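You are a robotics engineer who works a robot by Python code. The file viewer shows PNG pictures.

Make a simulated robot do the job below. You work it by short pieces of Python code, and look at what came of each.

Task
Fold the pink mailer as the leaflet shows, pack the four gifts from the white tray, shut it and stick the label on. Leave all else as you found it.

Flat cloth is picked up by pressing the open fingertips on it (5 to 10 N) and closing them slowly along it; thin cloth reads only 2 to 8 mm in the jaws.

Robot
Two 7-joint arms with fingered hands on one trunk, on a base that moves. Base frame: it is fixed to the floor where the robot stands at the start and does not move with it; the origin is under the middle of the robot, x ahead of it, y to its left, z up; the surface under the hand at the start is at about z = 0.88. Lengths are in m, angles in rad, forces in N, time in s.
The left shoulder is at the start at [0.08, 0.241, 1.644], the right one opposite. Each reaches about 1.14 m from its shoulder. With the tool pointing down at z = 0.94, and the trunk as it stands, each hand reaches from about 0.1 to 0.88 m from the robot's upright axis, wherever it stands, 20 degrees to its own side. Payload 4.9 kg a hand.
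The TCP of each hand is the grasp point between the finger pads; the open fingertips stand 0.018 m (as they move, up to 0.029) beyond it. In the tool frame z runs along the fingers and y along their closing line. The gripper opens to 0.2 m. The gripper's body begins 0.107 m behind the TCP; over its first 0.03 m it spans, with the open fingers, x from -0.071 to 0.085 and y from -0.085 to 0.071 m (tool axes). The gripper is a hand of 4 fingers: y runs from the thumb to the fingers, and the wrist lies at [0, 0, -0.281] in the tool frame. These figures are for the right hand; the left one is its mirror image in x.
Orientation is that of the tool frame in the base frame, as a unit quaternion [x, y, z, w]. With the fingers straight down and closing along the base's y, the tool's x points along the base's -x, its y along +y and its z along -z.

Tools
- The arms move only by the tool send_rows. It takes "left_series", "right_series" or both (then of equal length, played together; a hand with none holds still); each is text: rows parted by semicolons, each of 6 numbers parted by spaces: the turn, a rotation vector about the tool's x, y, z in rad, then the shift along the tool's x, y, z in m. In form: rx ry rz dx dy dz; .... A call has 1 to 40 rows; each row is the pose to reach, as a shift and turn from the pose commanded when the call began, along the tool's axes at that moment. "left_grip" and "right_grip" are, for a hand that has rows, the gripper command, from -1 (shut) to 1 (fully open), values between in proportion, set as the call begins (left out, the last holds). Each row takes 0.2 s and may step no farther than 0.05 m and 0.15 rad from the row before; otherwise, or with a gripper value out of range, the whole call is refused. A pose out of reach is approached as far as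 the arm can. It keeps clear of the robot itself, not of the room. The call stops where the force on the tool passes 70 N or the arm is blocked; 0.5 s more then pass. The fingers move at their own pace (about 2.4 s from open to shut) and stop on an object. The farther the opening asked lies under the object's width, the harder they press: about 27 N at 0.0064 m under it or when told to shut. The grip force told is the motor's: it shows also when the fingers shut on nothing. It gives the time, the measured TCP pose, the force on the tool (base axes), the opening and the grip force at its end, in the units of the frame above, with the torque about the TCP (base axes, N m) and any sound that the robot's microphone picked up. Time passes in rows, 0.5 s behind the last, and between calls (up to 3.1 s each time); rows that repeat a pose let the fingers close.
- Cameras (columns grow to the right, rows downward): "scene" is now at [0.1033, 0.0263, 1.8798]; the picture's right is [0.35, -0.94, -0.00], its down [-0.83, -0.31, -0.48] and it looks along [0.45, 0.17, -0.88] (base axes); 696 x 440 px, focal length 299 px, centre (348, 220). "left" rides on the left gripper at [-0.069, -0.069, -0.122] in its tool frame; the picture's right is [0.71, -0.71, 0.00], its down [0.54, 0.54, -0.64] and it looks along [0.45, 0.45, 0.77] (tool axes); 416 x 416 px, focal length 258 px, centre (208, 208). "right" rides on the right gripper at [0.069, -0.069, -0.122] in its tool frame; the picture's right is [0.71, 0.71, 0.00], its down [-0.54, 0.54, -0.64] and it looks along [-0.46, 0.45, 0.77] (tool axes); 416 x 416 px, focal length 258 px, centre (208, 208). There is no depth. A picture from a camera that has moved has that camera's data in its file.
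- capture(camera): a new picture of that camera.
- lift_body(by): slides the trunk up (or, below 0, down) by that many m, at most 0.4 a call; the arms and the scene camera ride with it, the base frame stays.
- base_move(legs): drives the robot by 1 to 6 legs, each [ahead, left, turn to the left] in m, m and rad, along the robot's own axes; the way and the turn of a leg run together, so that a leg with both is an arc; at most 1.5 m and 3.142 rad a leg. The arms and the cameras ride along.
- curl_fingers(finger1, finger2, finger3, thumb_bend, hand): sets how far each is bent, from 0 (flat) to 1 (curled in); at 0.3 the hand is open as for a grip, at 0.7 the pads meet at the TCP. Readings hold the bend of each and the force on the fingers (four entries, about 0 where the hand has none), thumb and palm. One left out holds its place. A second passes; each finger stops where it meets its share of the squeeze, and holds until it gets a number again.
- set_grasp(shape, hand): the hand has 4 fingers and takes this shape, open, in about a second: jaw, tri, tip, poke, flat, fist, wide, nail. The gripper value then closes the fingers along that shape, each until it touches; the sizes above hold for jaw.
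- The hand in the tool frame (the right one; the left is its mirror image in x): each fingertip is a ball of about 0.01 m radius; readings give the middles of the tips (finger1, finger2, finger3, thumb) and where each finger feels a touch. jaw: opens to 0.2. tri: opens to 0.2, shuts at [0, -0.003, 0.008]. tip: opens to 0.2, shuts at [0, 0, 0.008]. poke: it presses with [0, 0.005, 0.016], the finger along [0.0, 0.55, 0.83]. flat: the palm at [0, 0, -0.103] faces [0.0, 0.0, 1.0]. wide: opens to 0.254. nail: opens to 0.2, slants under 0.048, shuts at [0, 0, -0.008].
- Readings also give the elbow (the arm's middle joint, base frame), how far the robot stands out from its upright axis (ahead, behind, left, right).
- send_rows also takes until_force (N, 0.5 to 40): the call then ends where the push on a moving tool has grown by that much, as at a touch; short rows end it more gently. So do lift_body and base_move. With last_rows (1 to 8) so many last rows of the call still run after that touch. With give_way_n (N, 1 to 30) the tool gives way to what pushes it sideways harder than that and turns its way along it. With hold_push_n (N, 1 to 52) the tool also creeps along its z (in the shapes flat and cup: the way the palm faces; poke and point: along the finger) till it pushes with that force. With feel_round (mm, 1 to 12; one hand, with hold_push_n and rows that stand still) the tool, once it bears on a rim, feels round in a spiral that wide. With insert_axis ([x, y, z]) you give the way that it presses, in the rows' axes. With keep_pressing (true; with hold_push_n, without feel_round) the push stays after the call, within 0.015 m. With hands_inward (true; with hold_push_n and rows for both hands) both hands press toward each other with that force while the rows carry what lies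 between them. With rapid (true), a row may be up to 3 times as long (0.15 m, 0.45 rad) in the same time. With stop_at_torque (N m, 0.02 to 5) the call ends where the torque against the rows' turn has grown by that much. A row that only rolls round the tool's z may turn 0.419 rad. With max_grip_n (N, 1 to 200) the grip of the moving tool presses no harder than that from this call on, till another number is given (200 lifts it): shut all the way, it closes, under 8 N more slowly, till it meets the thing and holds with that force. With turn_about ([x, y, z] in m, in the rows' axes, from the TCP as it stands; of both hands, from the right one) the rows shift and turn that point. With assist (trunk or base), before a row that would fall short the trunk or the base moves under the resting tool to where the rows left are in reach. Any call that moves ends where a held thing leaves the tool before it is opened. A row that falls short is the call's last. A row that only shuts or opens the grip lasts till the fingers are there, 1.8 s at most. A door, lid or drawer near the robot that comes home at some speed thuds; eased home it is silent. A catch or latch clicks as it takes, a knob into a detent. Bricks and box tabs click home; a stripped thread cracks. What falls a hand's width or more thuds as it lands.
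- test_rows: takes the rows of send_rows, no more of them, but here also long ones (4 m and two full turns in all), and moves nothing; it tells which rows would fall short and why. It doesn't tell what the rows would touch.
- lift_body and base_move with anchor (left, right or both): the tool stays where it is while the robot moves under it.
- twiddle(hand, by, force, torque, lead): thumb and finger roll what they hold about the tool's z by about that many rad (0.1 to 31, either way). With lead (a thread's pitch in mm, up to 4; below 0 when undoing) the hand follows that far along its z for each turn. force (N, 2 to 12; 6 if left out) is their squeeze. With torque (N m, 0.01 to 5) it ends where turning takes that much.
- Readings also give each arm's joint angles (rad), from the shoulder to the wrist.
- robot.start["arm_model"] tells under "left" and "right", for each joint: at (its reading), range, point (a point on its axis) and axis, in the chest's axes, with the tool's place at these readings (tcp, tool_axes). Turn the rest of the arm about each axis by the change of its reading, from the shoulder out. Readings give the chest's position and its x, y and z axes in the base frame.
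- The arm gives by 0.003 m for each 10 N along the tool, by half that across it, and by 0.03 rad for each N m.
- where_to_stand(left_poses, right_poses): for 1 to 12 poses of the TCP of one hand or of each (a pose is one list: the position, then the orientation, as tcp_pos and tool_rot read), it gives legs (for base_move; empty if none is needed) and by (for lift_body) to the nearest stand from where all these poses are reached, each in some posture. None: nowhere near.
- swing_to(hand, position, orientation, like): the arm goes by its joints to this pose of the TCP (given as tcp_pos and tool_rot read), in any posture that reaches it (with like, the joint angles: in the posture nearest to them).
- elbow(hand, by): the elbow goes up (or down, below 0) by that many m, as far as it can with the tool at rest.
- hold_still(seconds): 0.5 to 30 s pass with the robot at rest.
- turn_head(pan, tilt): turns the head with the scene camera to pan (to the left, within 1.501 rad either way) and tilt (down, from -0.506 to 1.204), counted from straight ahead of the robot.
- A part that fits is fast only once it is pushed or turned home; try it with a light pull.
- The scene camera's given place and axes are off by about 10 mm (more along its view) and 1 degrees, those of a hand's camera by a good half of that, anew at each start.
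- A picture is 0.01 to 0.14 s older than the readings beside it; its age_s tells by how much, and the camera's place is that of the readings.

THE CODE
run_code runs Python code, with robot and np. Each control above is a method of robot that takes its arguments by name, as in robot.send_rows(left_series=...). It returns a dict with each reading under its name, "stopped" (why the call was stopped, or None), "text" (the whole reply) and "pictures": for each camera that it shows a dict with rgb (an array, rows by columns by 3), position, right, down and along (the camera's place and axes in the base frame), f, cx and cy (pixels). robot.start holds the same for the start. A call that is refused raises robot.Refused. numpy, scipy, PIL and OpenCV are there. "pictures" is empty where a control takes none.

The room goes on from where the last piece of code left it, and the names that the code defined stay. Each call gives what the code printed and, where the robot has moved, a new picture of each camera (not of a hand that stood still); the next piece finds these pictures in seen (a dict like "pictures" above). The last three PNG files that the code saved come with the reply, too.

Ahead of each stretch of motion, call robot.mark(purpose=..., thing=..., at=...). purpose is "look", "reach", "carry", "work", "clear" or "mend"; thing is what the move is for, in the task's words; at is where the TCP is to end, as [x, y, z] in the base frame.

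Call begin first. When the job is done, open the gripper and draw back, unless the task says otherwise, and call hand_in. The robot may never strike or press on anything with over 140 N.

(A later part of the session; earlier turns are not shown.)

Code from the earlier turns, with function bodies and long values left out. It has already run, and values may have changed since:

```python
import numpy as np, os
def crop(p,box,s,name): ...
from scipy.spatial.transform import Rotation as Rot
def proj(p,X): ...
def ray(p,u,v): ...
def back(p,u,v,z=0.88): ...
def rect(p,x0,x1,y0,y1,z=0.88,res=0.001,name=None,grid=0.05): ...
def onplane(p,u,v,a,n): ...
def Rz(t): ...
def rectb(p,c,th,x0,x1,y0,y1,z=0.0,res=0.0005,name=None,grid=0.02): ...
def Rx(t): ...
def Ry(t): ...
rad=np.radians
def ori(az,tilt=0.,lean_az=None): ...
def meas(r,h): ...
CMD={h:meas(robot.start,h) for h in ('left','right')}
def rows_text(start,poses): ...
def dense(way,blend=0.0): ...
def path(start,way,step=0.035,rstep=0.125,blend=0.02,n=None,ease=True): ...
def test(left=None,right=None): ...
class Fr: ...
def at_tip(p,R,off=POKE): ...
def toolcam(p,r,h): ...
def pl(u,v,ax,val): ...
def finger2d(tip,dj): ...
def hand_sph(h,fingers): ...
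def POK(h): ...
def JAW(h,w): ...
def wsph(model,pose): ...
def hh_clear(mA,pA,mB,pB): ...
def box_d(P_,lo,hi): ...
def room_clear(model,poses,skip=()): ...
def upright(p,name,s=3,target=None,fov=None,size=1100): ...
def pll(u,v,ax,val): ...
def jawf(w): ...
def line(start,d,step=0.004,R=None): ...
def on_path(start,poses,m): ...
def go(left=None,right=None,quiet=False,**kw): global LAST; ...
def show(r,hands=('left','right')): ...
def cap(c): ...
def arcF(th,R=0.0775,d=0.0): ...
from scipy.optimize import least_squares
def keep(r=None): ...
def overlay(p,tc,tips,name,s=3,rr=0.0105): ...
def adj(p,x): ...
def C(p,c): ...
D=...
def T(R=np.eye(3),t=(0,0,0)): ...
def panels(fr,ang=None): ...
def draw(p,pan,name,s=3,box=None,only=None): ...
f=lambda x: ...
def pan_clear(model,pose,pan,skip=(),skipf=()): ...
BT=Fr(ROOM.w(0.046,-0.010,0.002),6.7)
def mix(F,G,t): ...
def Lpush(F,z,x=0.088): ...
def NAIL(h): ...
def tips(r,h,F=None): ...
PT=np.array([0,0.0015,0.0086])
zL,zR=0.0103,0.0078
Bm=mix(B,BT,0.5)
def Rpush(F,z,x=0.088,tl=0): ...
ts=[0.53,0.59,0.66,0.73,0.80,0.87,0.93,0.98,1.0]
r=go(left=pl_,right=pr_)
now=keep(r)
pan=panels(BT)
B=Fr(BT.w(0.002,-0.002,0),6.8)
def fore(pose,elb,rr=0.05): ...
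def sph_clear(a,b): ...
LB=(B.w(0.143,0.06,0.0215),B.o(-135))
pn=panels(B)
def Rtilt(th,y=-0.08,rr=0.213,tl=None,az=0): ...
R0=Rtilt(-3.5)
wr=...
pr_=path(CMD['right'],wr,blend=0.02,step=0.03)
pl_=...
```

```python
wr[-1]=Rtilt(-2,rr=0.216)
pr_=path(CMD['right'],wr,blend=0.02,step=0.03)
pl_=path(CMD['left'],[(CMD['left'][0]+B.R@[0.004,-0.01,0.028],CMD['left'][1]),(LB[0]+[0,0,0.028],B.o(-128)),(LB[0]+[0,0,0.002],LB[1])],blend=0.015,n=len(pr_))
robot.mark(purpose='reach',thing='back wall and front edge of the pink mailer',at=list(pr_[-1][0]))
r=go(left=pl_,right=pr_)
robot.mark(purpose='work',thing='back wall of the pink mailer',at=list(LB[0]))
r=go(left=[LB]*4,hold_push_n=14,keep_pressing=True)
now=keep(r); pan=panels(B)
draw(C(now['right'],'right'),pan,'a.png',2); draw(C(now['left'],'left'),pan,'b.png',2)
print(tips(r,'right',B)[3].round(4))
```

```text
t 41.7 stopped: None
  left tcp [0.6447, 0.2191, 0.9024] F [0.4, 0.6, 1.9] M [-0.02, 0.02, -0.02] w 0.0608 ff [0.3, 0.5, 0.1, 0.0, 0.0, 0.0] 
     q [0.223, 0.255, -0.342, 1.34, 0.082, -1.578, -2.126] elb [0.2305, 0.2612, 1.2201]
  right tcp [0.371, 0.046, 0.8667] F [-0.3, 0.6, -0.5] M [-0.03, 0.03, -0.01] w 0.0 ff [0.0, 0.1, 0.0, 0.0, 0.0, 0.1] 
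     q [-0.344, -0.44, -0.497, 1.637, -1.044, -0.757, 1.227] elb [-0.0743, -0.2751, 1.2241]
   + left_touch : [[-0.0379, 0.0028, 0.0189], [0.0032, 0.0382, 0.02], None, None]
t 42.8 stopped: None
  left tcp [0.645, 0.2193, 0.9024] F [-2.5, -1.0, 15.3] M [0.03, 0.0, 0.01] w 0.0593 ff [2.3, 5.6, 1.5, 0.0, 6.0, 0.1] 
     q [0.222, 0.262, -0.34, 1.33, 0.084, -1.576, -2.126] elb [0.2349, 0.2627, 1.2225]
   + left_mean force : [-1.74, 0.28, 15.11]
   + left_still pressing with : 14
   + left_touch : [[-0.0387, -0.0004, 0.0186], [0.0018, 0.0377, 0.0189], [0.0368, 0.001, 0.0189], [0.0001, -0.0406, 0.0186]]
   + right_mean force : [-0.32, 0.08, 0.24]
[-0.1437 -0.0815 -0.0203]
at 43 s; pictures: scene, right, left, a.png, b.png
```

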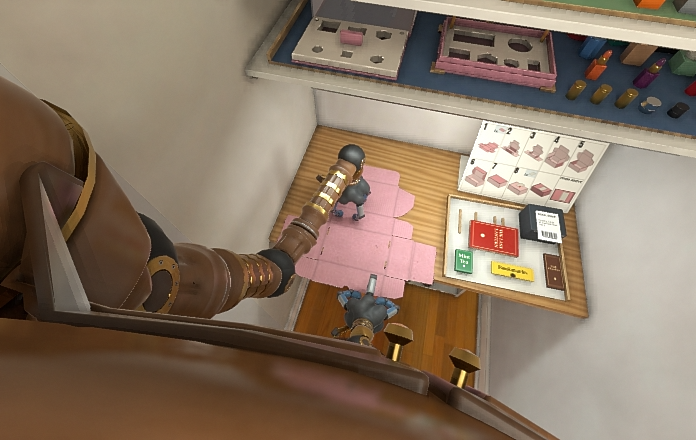

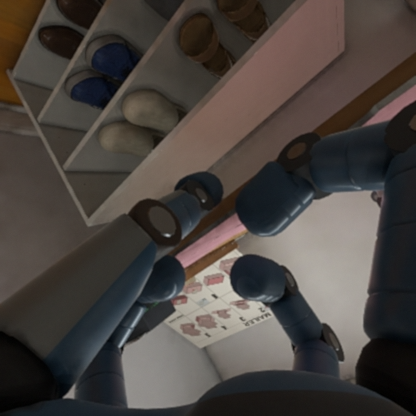

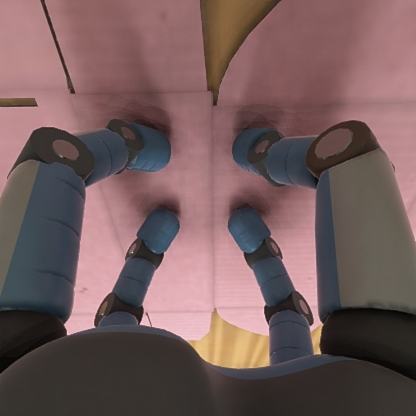

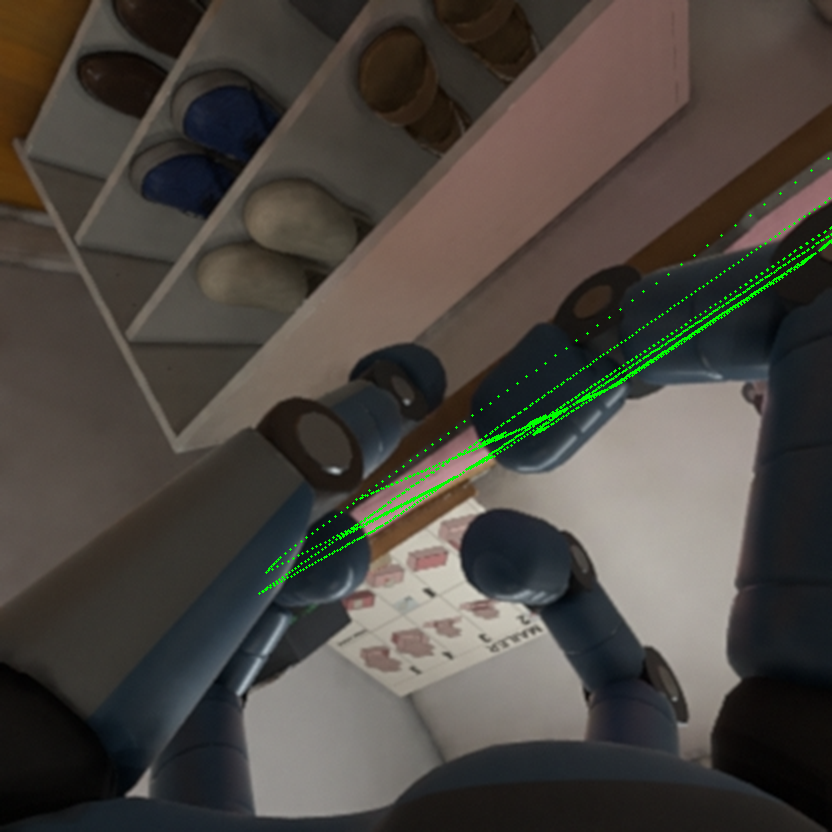

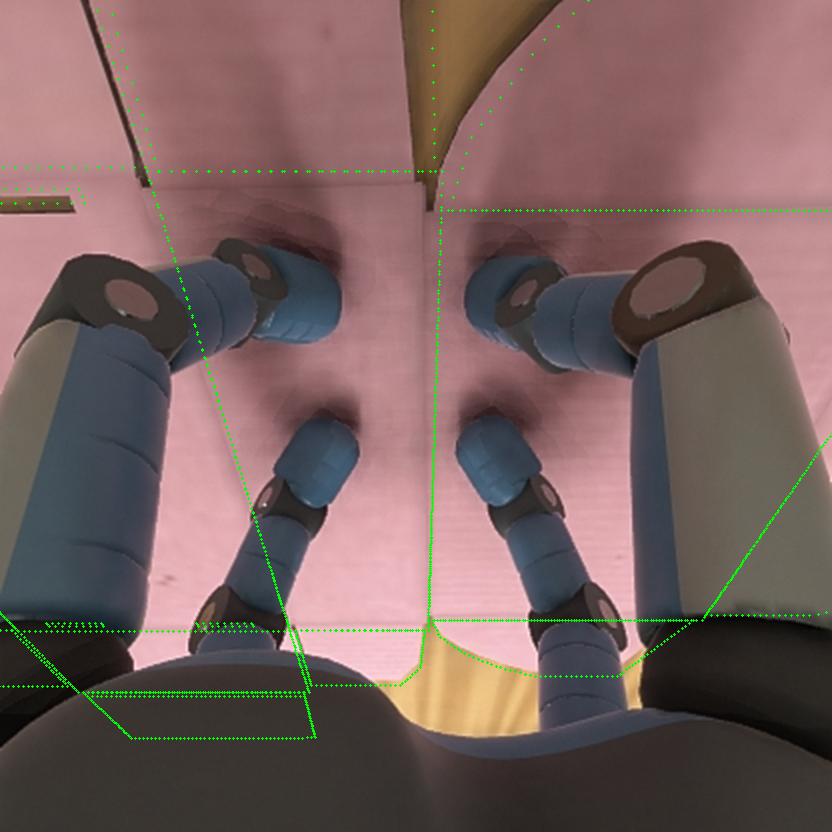

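```python
B=Fr(B.w(-0.0015,-0.001,0),6.8)
robot.mark(purpose='work',thing='back crease of the pink mailer',at=list(Rtilt(80)[0]))
pr_=[Rtilt(t,rr=0.212) for t in (-0.5,2,6,11,16,21,26,31,35)]
r=go(right=pr_)
r2=robot.hold_still(seconds=0.5) if False else None
now=keep(r); pan=panels(B,dict(base=35,back=35))
draw(C(now['right'],'right'),pan,'a.png',2); draw(C(now['left'],'left'),pan,'b.png',2); draw(C(now['scene'],'scene'),pan,'c.png',5,(260,140,470,310))
print(tips(r,'right',B)[3].round(4))
```

```text
t 45.0 stopped: None
  right tcp [0.4046, 0.0482, 0.9971] F [-0.6, 0.4, -2.6] M [0.0, 0.01, 0.02] w 0.0 ff [0.2, 0.0, 0.1, 0.1, 1.5, 0.0] 
     q [-0.365, -0.473, -0.489, 1.97, -0.876, -0.916, 0.927] elb [-0.0852, -0.2825, 1.2308]
   + left_still pressing with : 14
   + left_touch : [[-0.0379, 0.0036, 0.0182], [-0.0027, 0.0372, 0.0192], [0.0381, -0.0005, 0.0183], None]
   + right_touch : [None, None, None, [0.0004, 0.0078, 0.0068]]
[-0.1082 -0.0819  0.1105]
at 45 s; pictures: scene, right, a.png, b.png, c.png
```

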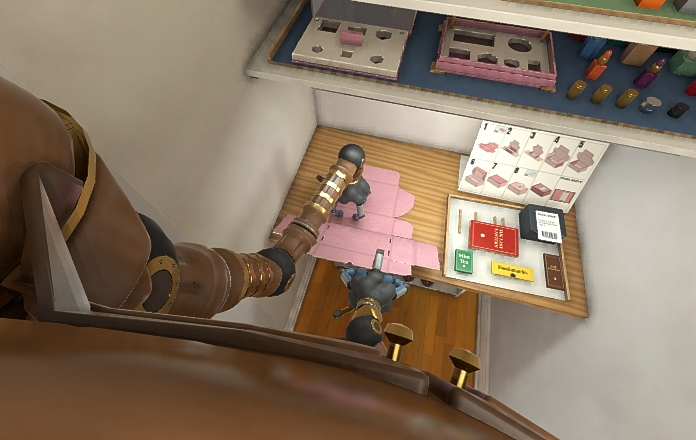

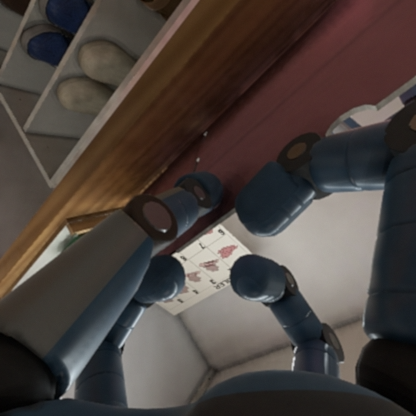

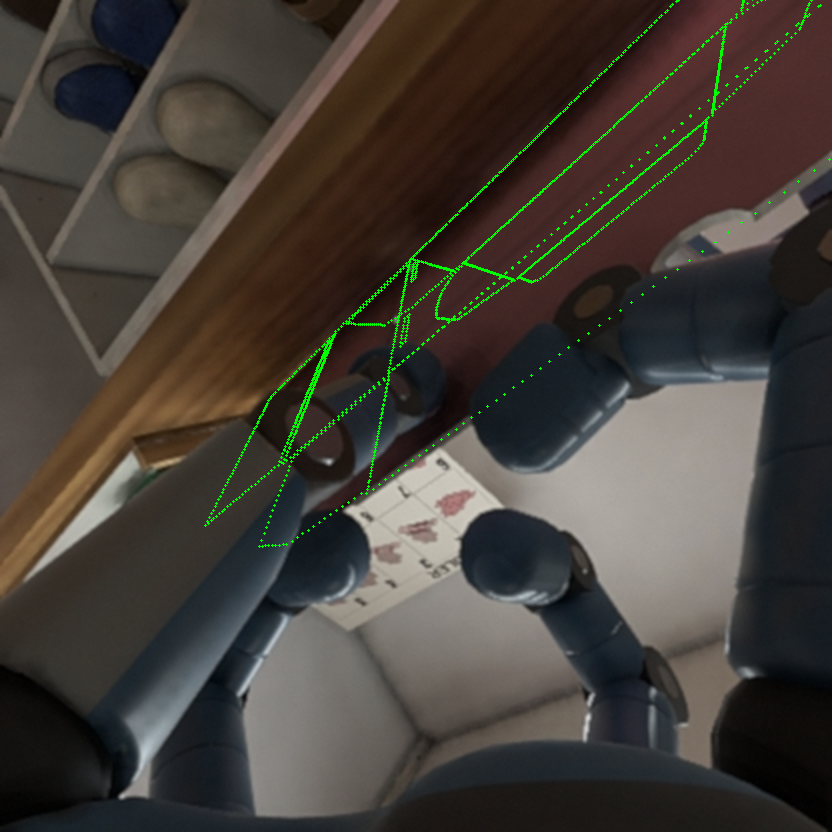

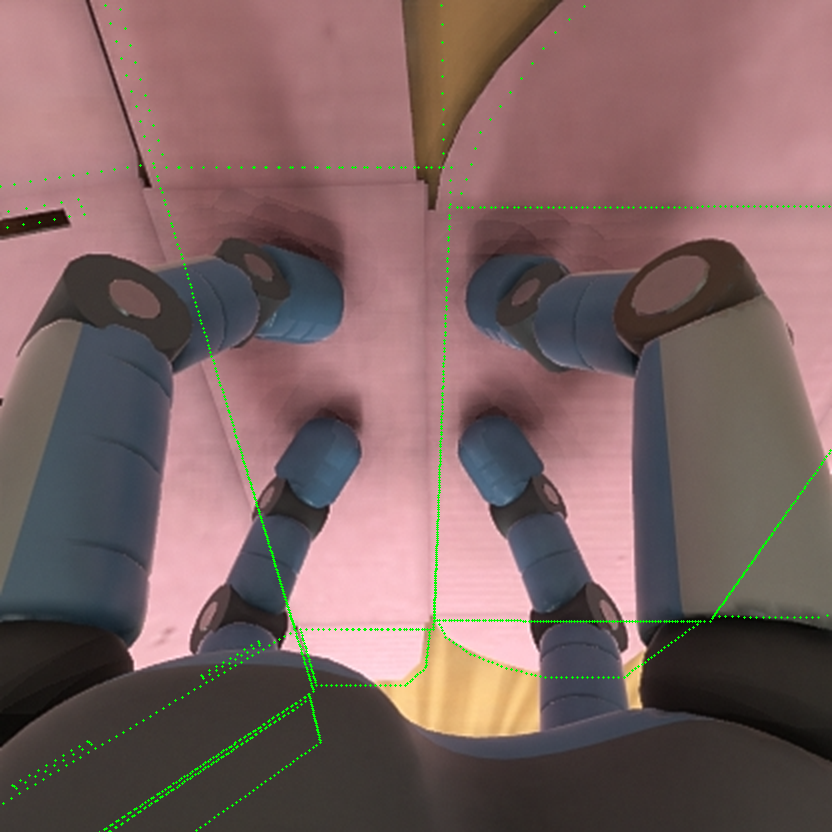

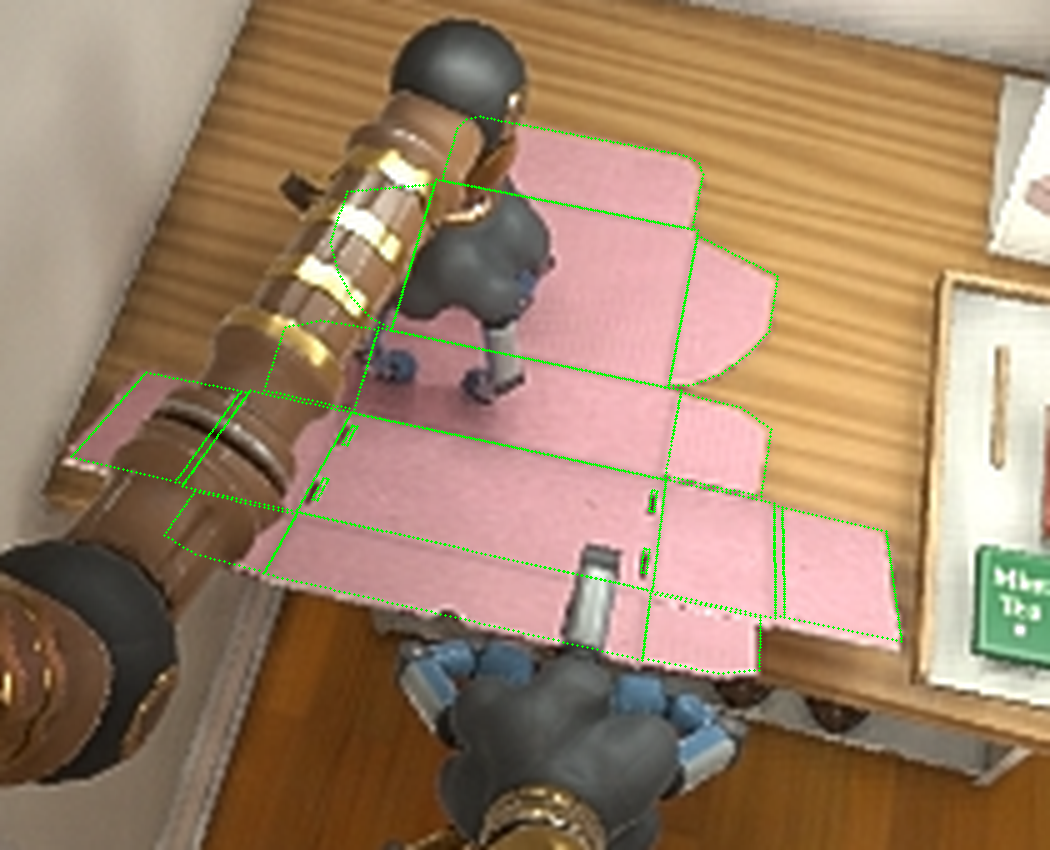

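```python
r=go(right=[Rtilt(t,rr=0.212) for t in (38,44,50,56,60)])
r=go(right=[Rtilt(t,rr=0.212) for t in (63,69,75,80,83)])
now=keep(r); pan=panels(B,dict(base=81,back=81,front=6))
draw(C(now['right'],'right'),pan,'a.png',2); draw(C(now['left'],'left'),pan,'b.png',2); draw(C(now['scene'],'scene'),pan,'c.png',5,(260,140,470,310))
print(tips(r,'right',B)[3].round(4))
```

```text
t 46.5 stopped: None
  right tcp [0.4688, 0.0579, 1.0629] F [-0.2, -0.3, -0.7] M [0.0, 0.01, 0.02] w 0.0 ff [0.0, 0.0, 0.1, 0.1, 1.3, 0.1] 
     q [-0.349, -0.382, -0.485, 2.03, -0.852, -0.951, 0.853] elb [-0.0552, -0.2686, 1.2181]
   + left_still pressing with : 14
   + left_touch : [[-0.038, 0.0017, 0.0193], [-0.0031, 0.0374, 0.019], [0.0388, -0.0028, 0.02], [0.0018, -0.0413, 0.0181]]
   + right_touch : [None, None, None, [0.0001, 0.0077, 0.0115]]
t 47.9 stopped: None
  right tcp [0.5459, 0.0655, 1.0949] F [-2.5, 0.4, -0.1] M [-0.04, 0.01, 0.0] w 0.0 ff [0.0, 0.0, 0.0, 0.1, 1.0, 0.0] 
     q [-0.323, -0.257, -0.456, 1.976, -0.813, -0.909, 0.819] elb [-0.0003, -0.2482, 1.2001]
   + left_still pressing with : 14
   + left_touch : [[-0.0382, -0.0002, 0.019], [-0.0006, 0.0389, 0.0189], [0.0385, -0.0017, 0.0194], [-0.0013, -0.0417, 0.0189]]
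   + right_touch : [None, None, None, [0.0014, 0.0035, 0.0171]]
[ 0.0351 -0.0803  0.2102]
at 48 s; pictures: scene, right, a.png, b.png, c.png
```

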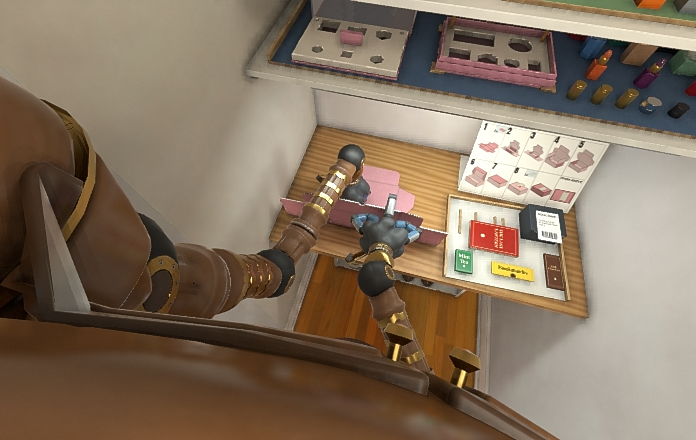

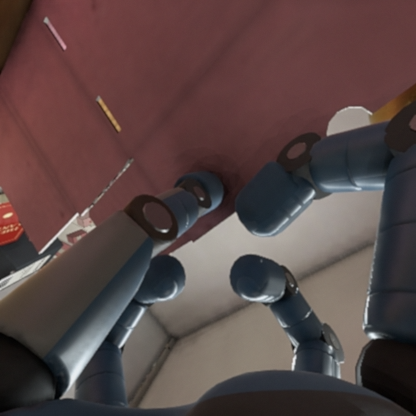

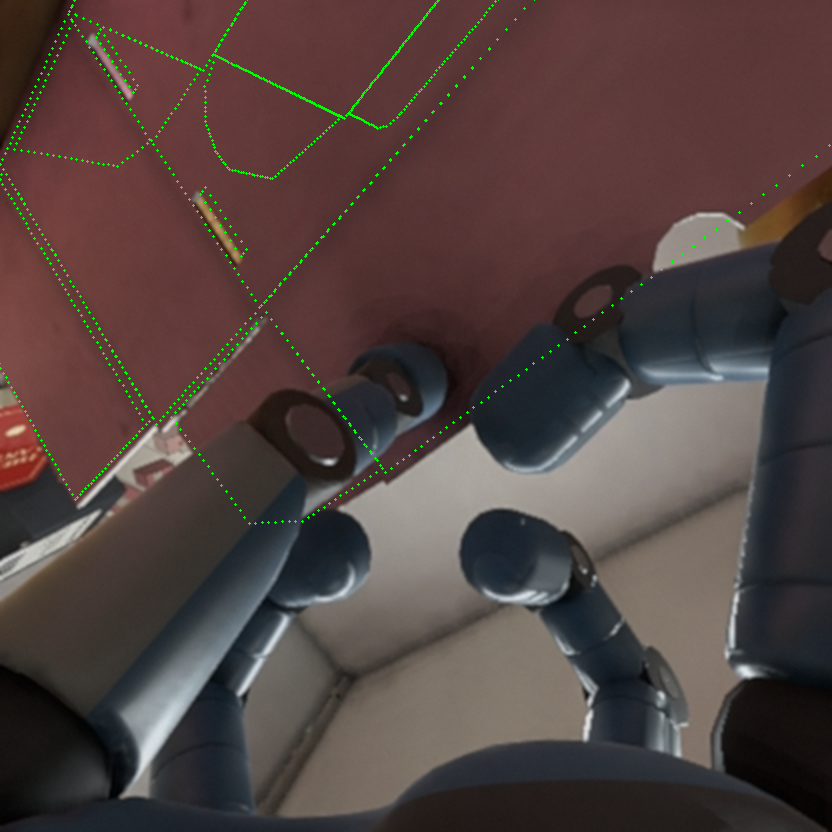

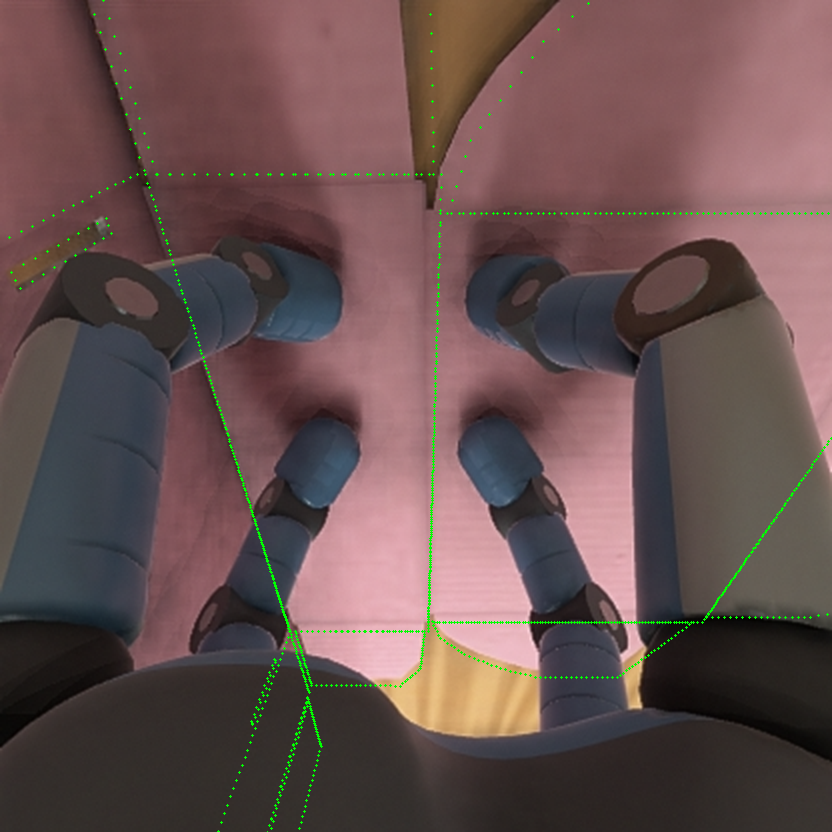

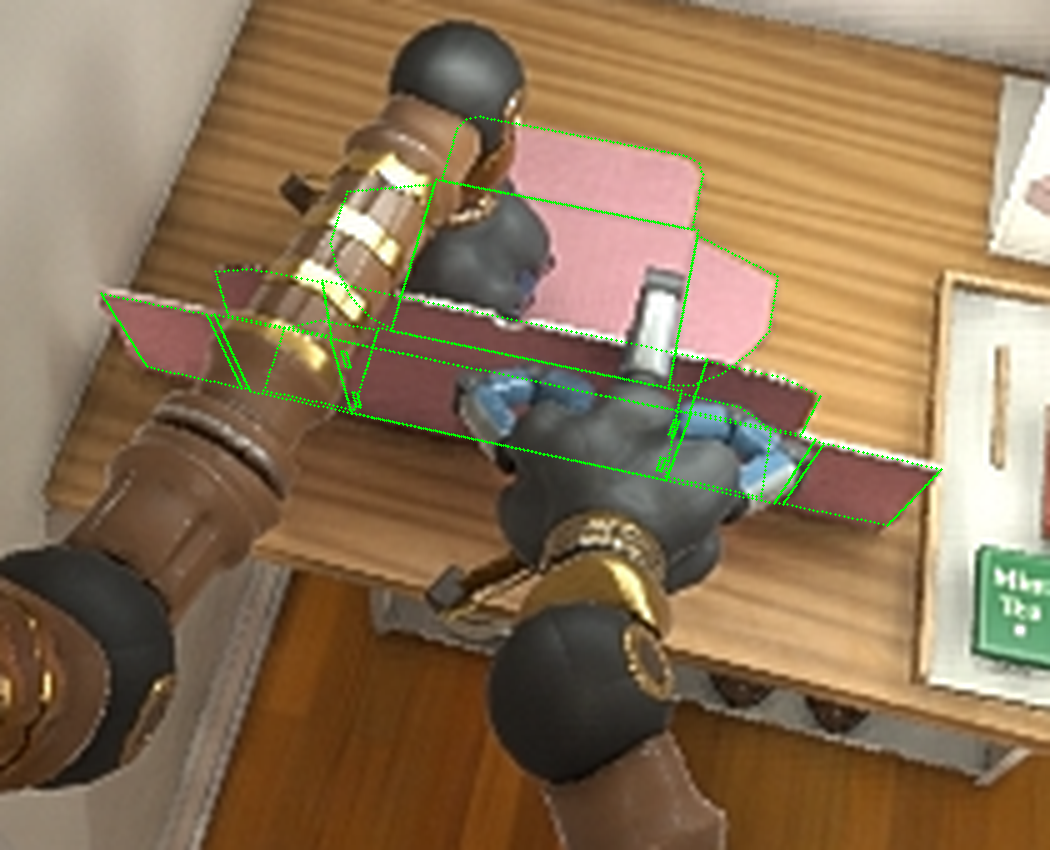

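```python
robot.mark(purpose='clear',thing='back crease of the pink mailer',at=list(Rtilt(45)[0]))
r=go(right=[Rtilt(t,rr=0.212) for t in (80,73,65,57,50,45)])
now=keep(r); pan=panels(B,dict(base=60,back=60,front=0))
draw(C(now['right'],'right'),pan,'a.png',2); draw(C(now['scene'],'scene'),pan,'c.png',5,(260,140,470,310))
```

```text
t 49.6 stopped: None
  right tcp [0.4264, 0.0515, 1.0288] F [-0.5, 0.5, -0.4] M [0.02, 0.01, 0.01] w 0.0 ff [0.0, 0.1, 0.0, 0.0, 0.3, 0.1] 
     q [-0.374, -0.447, -0.482, 2.011, -0.867, -0.937, 0.897] elb [-0.0771, -0.2819, 1.2259]
   + left_still pressing with : 14
   + left_touch : [[-0.0376, 0.0014, 0.0184], [-0.0023, 0.0375, 0.0183], [0.0383, -0.001, 0.0201], None]
   + right_touch : [None, None, None, [0.0, 0.0087, 0.0097]]
at 50 s; pictures: scene, right, a.png, c.png
```

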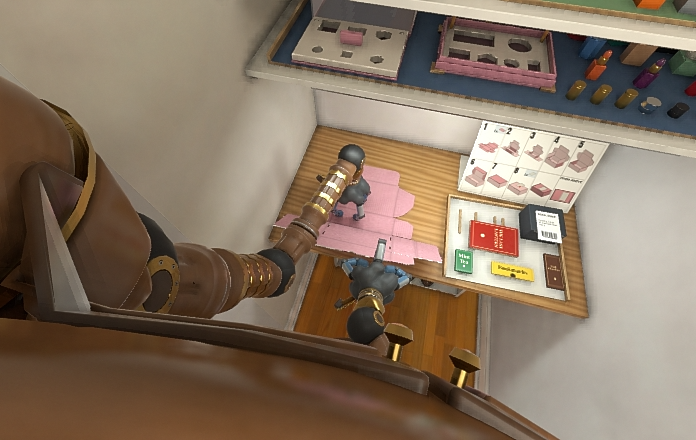

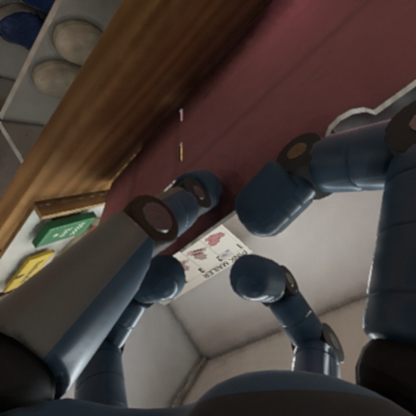

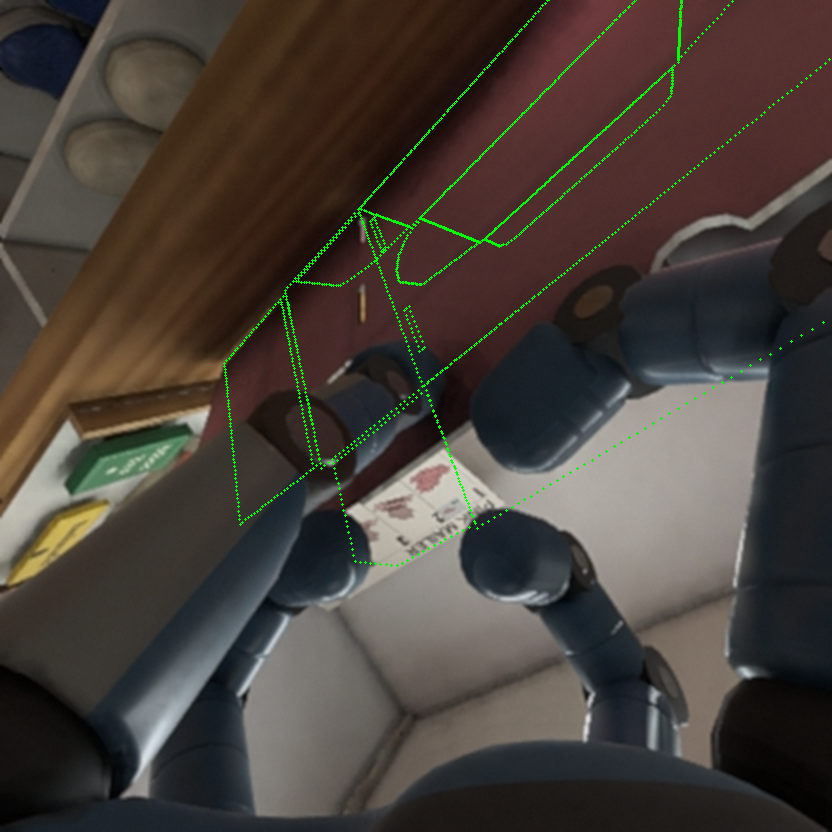

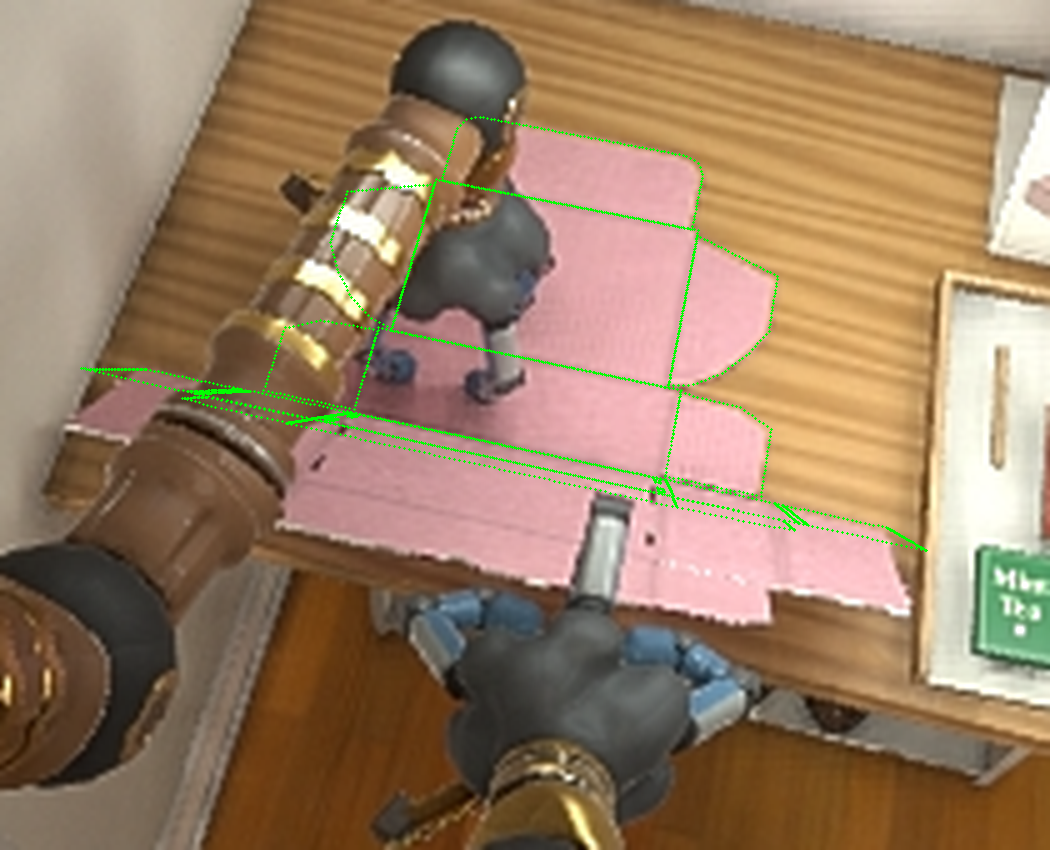

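```python
r=go(right=[Rtilt(t,rr=0.214) for t in (42,35,28,21,15,10)])
now=keep(r); pan=panels(B,dict(base=33,back=33,front=0))
draw(C(now['right'],'right'),pan,'a.png',2); draw(C(now['scene'],'scene'),pan,'c.png',5,(260,140,470,310))
```

```text
t 51.3 stopped: None
  right tcp [0.3726, 0.0455, 0.9124] F [0.0, -0.7, 1.0] M [0.02, 0.01, 0.02] w 0.0 ff [0.0, 0.1, 0.0, 0.0, 0.0, 0.1] 
     q [-0.344, -0.48, -0.497, 1.768, -0.983, -0.801, 1.112] elb [-0.0896, -0.2821, 1.2325]
   + left_still pressing with : 14
   + left_touch : [[-0.0388, 0.0013, 0.0193], [-0.0014, 0.039, 0.0187], [0.0388, -0.0002, 0.0195], None]
at 51 s; pictures: scene, right, a.png, c.png
```

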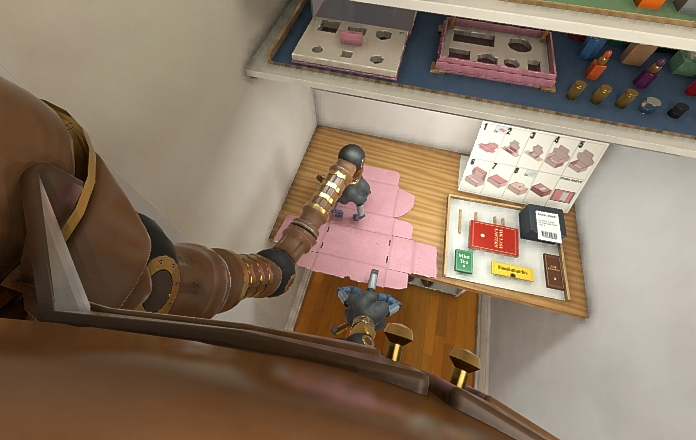

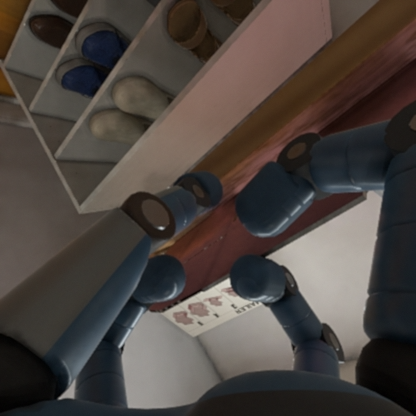

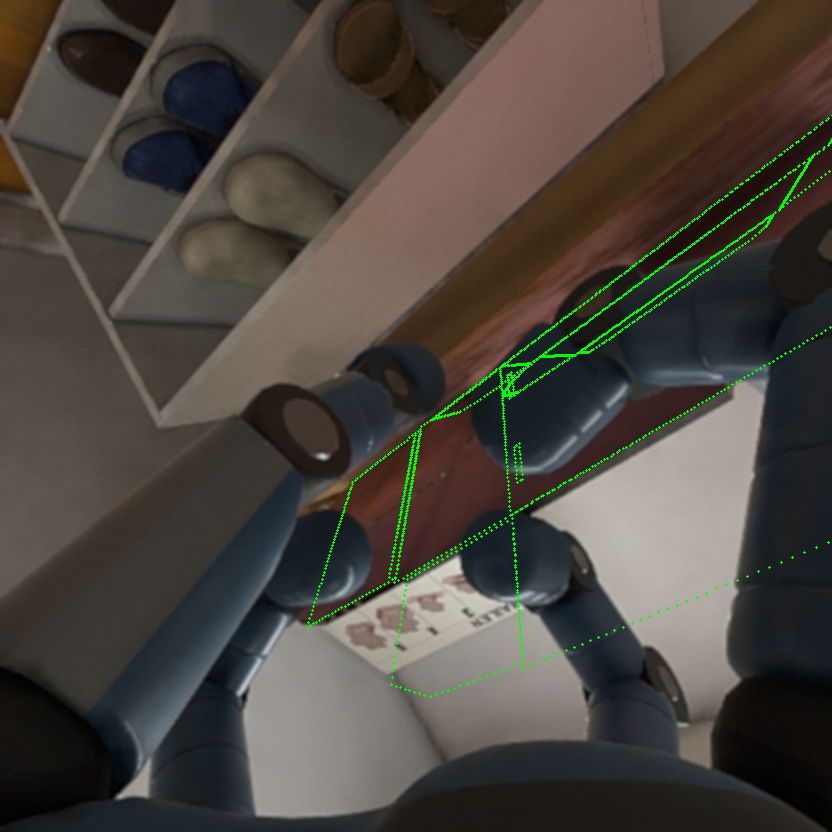

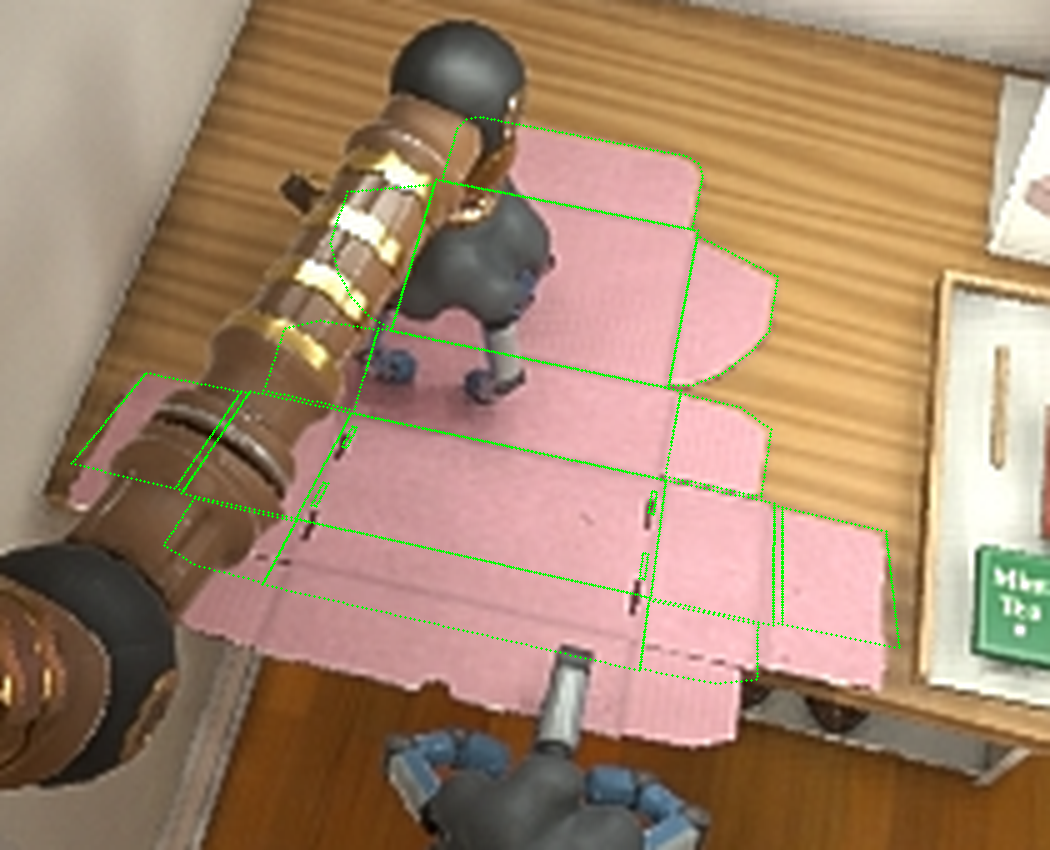

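```python
def fit(obs,free,fr,ang,wpose=None):
    """obs: (camera dict, u, v, panel, (x,y) in the panel); free: list of angle names or tuples tied together"""
    def build(x):
        A=dict(ang)
        for k,v in zip(free,x[3:]):
            for kk in (k if isinstance(k,tuple) else (k,)): A[kk]=v
        F=Fr(fr.w(x[0],x[1],0),fr.deg+x[2]); return F,A
    def res(x):
        F,A=build(x); pn=panels(F,A); out=[]
        for p,u,v,n,xy in obs:
            X=(pn[n][1]@np.array([xy[0],xy[1],0,1]))[:3]; dist=np.linalg.norm(X-p['position'])
            out+=list((proj(p,X)-[u,v])*dist/p['f']/(0.003 if p['cx']>300 else 0.002))
        w=wpose or (0.003,0.003,0.7)
        return np.r_[out,x[:3]/np.array(w),(x[3:]-x0[3:])/60]
    x0=np.r_[0,0,0,[ang.get(k[0] if isinstance(k,tuple) else k,0) for k in free]]
    s=least_squares(res,x0,x_scale=np.r_[0.002,0.002,0.5,np.ones(len(free))*2]); F,A=build(s.x)
    print('shift',s.x[:3].round(4),{str(k):round(v,1) for k,v in zip(free,s.x[3:])},'res',s.fun[:2*len(obs)].round(1)); return F,A
sc=C(now['scene'],'scene')
def S5(u,v,o=(260,140),s=5): return (sc,o[0]+u/s,o[1]+v/s)
obs=[(*S5(880,688),'iR',(-0.0695,-0.075)),(*S5(636,597),'base',(-0.041,-0.115)),(*S5(310,525),'base',(-0.041,0.115)),(*S5(737,738),'eFR',(-0.06,-0.071)),(*S5(437,688),'front',(-0.072,0))]
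fit(obs,[('base','back'),'front'],B,dict(base=17,back=17,front=0),(0.0005,0.0005,0.1))
print(tips(r,'right',B).round(4))
upright(C(now['right'],'right'),'a.png',target=B.w(-0.14,-0.08,0.06),fov=60)
for i in range(3): print(robot.capture(camera='right')['text'])
```

```text
shift [ 0.      0.0003 -0.0086] {"('base', 'back')": np.float64(18.3), 'front': np.float64(-1.3)} res [ 0.7 -0.1  0.7  0.4  1.   0.3 -0.1  0.4  0.7 -0.2]
[[-0.1747 -0.0467  0.0565]
 [-0.1533 -0.0809  0.0824]
 [-0.1743 -0.1153  0.0557]
 [-0.1407 -0.0802  0.0255]]
taken
taken
taken
at 51 s; pictures: a.png
```

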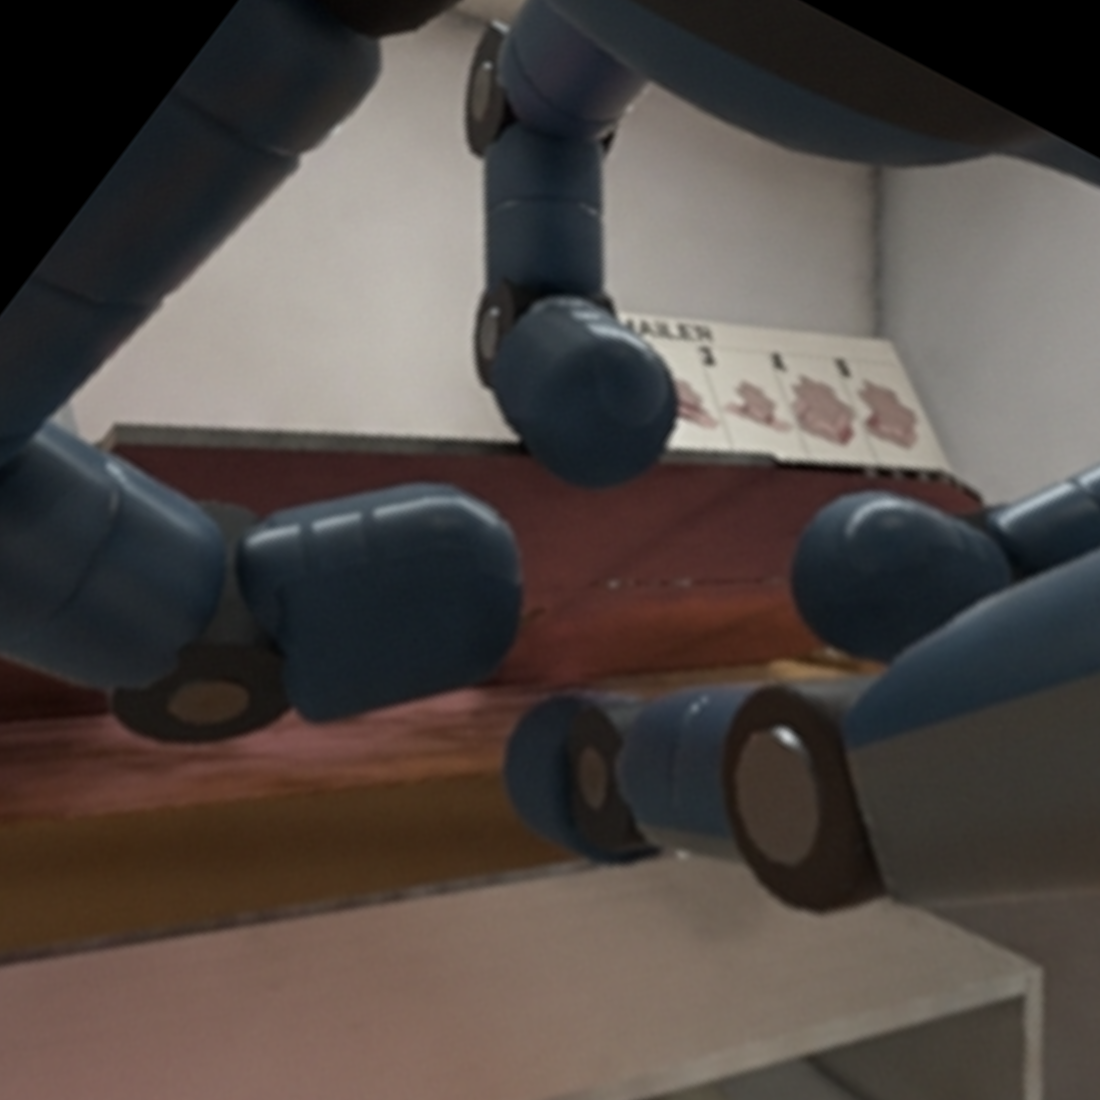

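```python
def swing_state(th):
    M=max(0,0.22*rad(min(th-30,55))); F=(M+0.056*np.cos(rad(th)))
    rho=np.interp(th,[0,100,135],[0.165,0.160,0.125]); dep=np.interp(th,[0,95,125,140],[0.018,0.018,0.06,0.075]); F=max(F/rho,0)
    lid=np.degrees((F*(rho-0.077)-0.028*np.cos(rad(th)))/0.44); fl=np.degrees(F*max(0.068-dep,0)/0.28)
    A=dict(back=th,lid=lid,dR=fl); pn=panels(B,A)
    X=(pn['dR'][1]@np.array([rho-0.077,-(0.068-dep),-0.0118,1]))[:3]
    return A,pn,X
LLOW=(B.w(-0.022,0.02,0.0215),B.o(-135,54,0))
mL=JAW('left',0.004)
s=wsph(mL,LLOW); i=(s[:,2]-s[:,3]).argmin(); print('L low',mL[1][i],B.b(s[i,:3]).round(4),(s[i,2]-s[i,3]).round(4),room_clear(mL,[LLOW]))
for th in (120,130,135,140): print(th,pan_clear(mL,LLOW,swing_state(th)[1],skip=('base','front','sL','sR')))
mR=POK('right')
for th in (17,30,45,60,75,90,105,120,135):
    A,pn,X=swing_state(th); res=[]
    for az in range(50,121,10):
        for tl in range(30,96,10):
            ps=at_tip(X,B.o(az,tl),PT); c=pan_clear(mR,ps,pn,skipf=('thd',)); rc=room_clear(mR,[ps]); m=min([c[0]]+[v[0] for v in rc.values()])
            res.append((round(m,3),az,tl))
    res.sort(reverse=True); print(th,{k:round(v) for k,v in A.items()},B.b(X).round(3),res[:7],[x for x in res if x[1]<=70][:3])
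```

```text
L low f1d [-0.0205  0.0285  0.0099] 0.8807 {'table': (0.001, 'f1d', 0)}
120 (0.0366, 'lid', 'f3p')
130 (0.0039, 'tuck', 'kn')
135 (-0.0145, 'tuck', 'kn')
140 (-0.033, 'tuck', 'wrist')
17 {'back': 17, 'lid': 0, 'dR': 3} [ 0.235 -0.16   0.04 ] [(0.007, 120, 60), (0.007, 110, 60), (0.007, 100, 60), (0.006, 90, 60), (0.005, 80, 60), (0.004, 120, 50), (0.004, 110, 50)] [(0.003, 70, 60), (0.001, 60, 60), (0.001, 50, 70)]
30 {'back': 30, 'lid': 0, 'dR': 3} [ 0.222 -0.16   0.074] [(0.012, 110, 70), (0.011, 120, 60), (0.011, 100, 70), (0.009, 120, 70), (0.009, 110, 60), (0.009, 90, 70), (0.008, 100, 60)] [(0.005, 70, 80), (0.005, 60, 80), (0.004, 70, 70)]
45 {'back': 45, 'lid': 4, 'dR': 6} [ 0.191 -0.16   0.115] [(0.011, 90, 80), (0.01, 100, 80), (0.01, 80, 90), (0.009, 90, 70), (0.008, 120, 40), (0.007, 110, 80), (0.007, 110, 50)] [(0.007, 70, 90), (0.004, 70, 80), (0.004, 60, 90)]
60 {'back': 60, 'lid': 8, 'dR': 9} [ 0.149 -0.16   0.144] [(0.017, 120, 90), (0.015, 110, 90), (0.012, 120, 80), (0.012, 100, 90), (0.01, 110, 80), (0.009, 100, 80), (0.009, 90, 90)] [(0.002, 70, 90), (0.001, 70, 80), (0.0, 70, 70)]
75 {'back': 75, 'lid': 12, 'dR': 12} [ 0.101 -0.16   0.158] [(0.017, 120, 70), (0.016, 120, 80), (0.015, 120, 90), (0.014, 110, 70), (0.013, 120, 60), (0.013, 110, 80), (0.013, 110, 60)] [(-0.001, 70, 70), (-0.001, 70, 60), (-0.001, 70, 50)]
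90 {'back': 90, 'lid': 14, 'dR': 13} [ 0.055 -0.16   0.158] [(0.017, 120, 60), (0.015, 120, 70), (0.015, 120, 50), (0.015, 110, 50), (0.013, 120, 80), (0.013, 110, 60), (0.012, 110, 70)] [(0.001, 70, 40), (0.001, 70, 30), (-0.0, 70, 60)]
105 {'back': 105, 'lid': 14, 'dR': 9} [ 0.023 -0.146  0.146] [(0.013, 120, 60), (0.01, 120, 70), (0.01, 120, 50), (0.007, 120, 80), (0.007, 120, 40), (0.007, 110, 70), (0.007, 110, 60)] [(-0.004, 70, 50), (-0.006, 70, 60), (-0.006, 60, 40)]
120 {'back': 120, 'lid': 13, 'dR': 4} [ 0.002 -0.125  0.12 ] [(-0.004, 50, 90), (-0.005, 120, 70), (-0.006, 120, 90), (-0.006, 120, 80), (-0.006, 60, 90), (-0.006, 50, 80), (-0.007, 90, 40)] [(-0.004, 50, 90), (-0.006, 60, 90), (-0.006, 50, 80)]
135 {'back': 135, 'lid': 11, 'dR': 0} [-0.012 -0.107  0.091] [(-0.0, 120, 30), (-0.002, 120, 40), (-0.003, 50, 90), (-0.004, 120, 50), (-0.004, 110, 30), (-0.005, 60, 90), (-0.005, 50, 80)] [(-0.003, 50, 90), (-0.005, 60, 90), (-0.005, 50, 80)]
at 51 s; pictures: none, as the robot has not moved
```

```python
def Rsw(th):
    A,pn,X=swing_state(th)
    return at_tip(X,B.o(np.interp(th,[17,45,75,105,135],[92,95,103,108,108]),np.interp(th,[17,30,50,75,105,135],[54,64,80,72,58,36])),PT)
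for th in (17,24,30,38,45,52,60,68,75,82,90,98,105,112,120,128,135):
    ps=Rsw(th); w=ps[0]+ps[1]@[0,0,-0.281]
    print(th,pan_clear(mR,ps,swing_state(th)[1],skipf=('thd',)),room_clear(mR,[ps]),hh_clear(mL,LLOW,mR,ps)[0],w.round(2))
Rpre=at_tip(B.w(0.235,-0.205,0.032),B.o(92,48),PT)
def pl7(p): return list(np.round(p[0],4))+list(np.round(Rot.from_matrix(p[1]).as_quat(),4))
print(robot.where_to_stand(left_poses=[pl7(LLOW)],right_poses=[pl7(Rpre)]+[pl7(Rsw(t)) for t in (17,30,45,60,75,90,105,120,135)])['text'])
```

```text
17 (0.0044, 'dR', 'thm') {'table': (0.029, 'thm', 0), 'trayrim': (0.022, 'cam', 0)} 0.247 [ 0.8  -0.22  1.09]
24 (0.0064, 'dR', 'thm') {'trayrim': (0.027, 'cam', 0)} 0.248 [ 0.8  -0.24  1.09]
30 (0.0079, 'dR', 'thm') {'trayrim': (0.03, 'cam', 0)} 0.247 [ 0.79 -0.25  1.08]
38 (0.0101, 'dR', 'thm') {'trayrim': (0.035, 'cam', 0)} 0.243 [ 0.79 -0.26  1.07]
45 (0.0101, 'dR', 'f2d') {'trayrim': (0.038, 'cam', 0)} 0.235 [ 0.77 -0.27  1.06]
52 (0.0081, 'dR', 'f2d') {} 0.228 [ 0.77 -0.27  1.06]
60 (0.0072, 'dR', 'f2d') {} 0.221 [ 0.75 -0.27  1.09]
68 (0.0101, 'dR', 'f2d') {} 0.211 [ 0.74 -0.27  1.11]
75 (0.0111, 'dR', 'thm') {} 0.197 [ 0.72 -0.26  1.13]
82 (0.0112, 'dR', 'thm') {} 0.183 [ 0.7  -0.26  1.14]
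90 (0.0112, 'dR', 'thm') {} 0.17 [ 0.68 -0.25  1.16]
98 (0.0102, 'dR', 'thm') {} 0.156 [ 0.66 -0.24  1.17]
105 (0.0058, 'dR', 'f1d') {} 0.14 [ 0.65 -0.22  1.18]
112 (-0.0058, 'dR', 'f1d') {} 0.123 [ 0.63 -0.2   1.19]
120 (-0.0088, 'dR', 'f1d') {} 0.104 [ 0.62 -0.17  1.2 ]
128 (-0.0124, 'dR', 'f1m') {} 0.088 [ 0.6  -0.15  1.2 ]
135 (-0.0063, 'dR', 'f1m') {} 0.073 [ 0.58 -0.12  1.21]
legs: [[0.15, 0.0, 0.0]]
by: -0.2
at 51 s; pictures: scene
```

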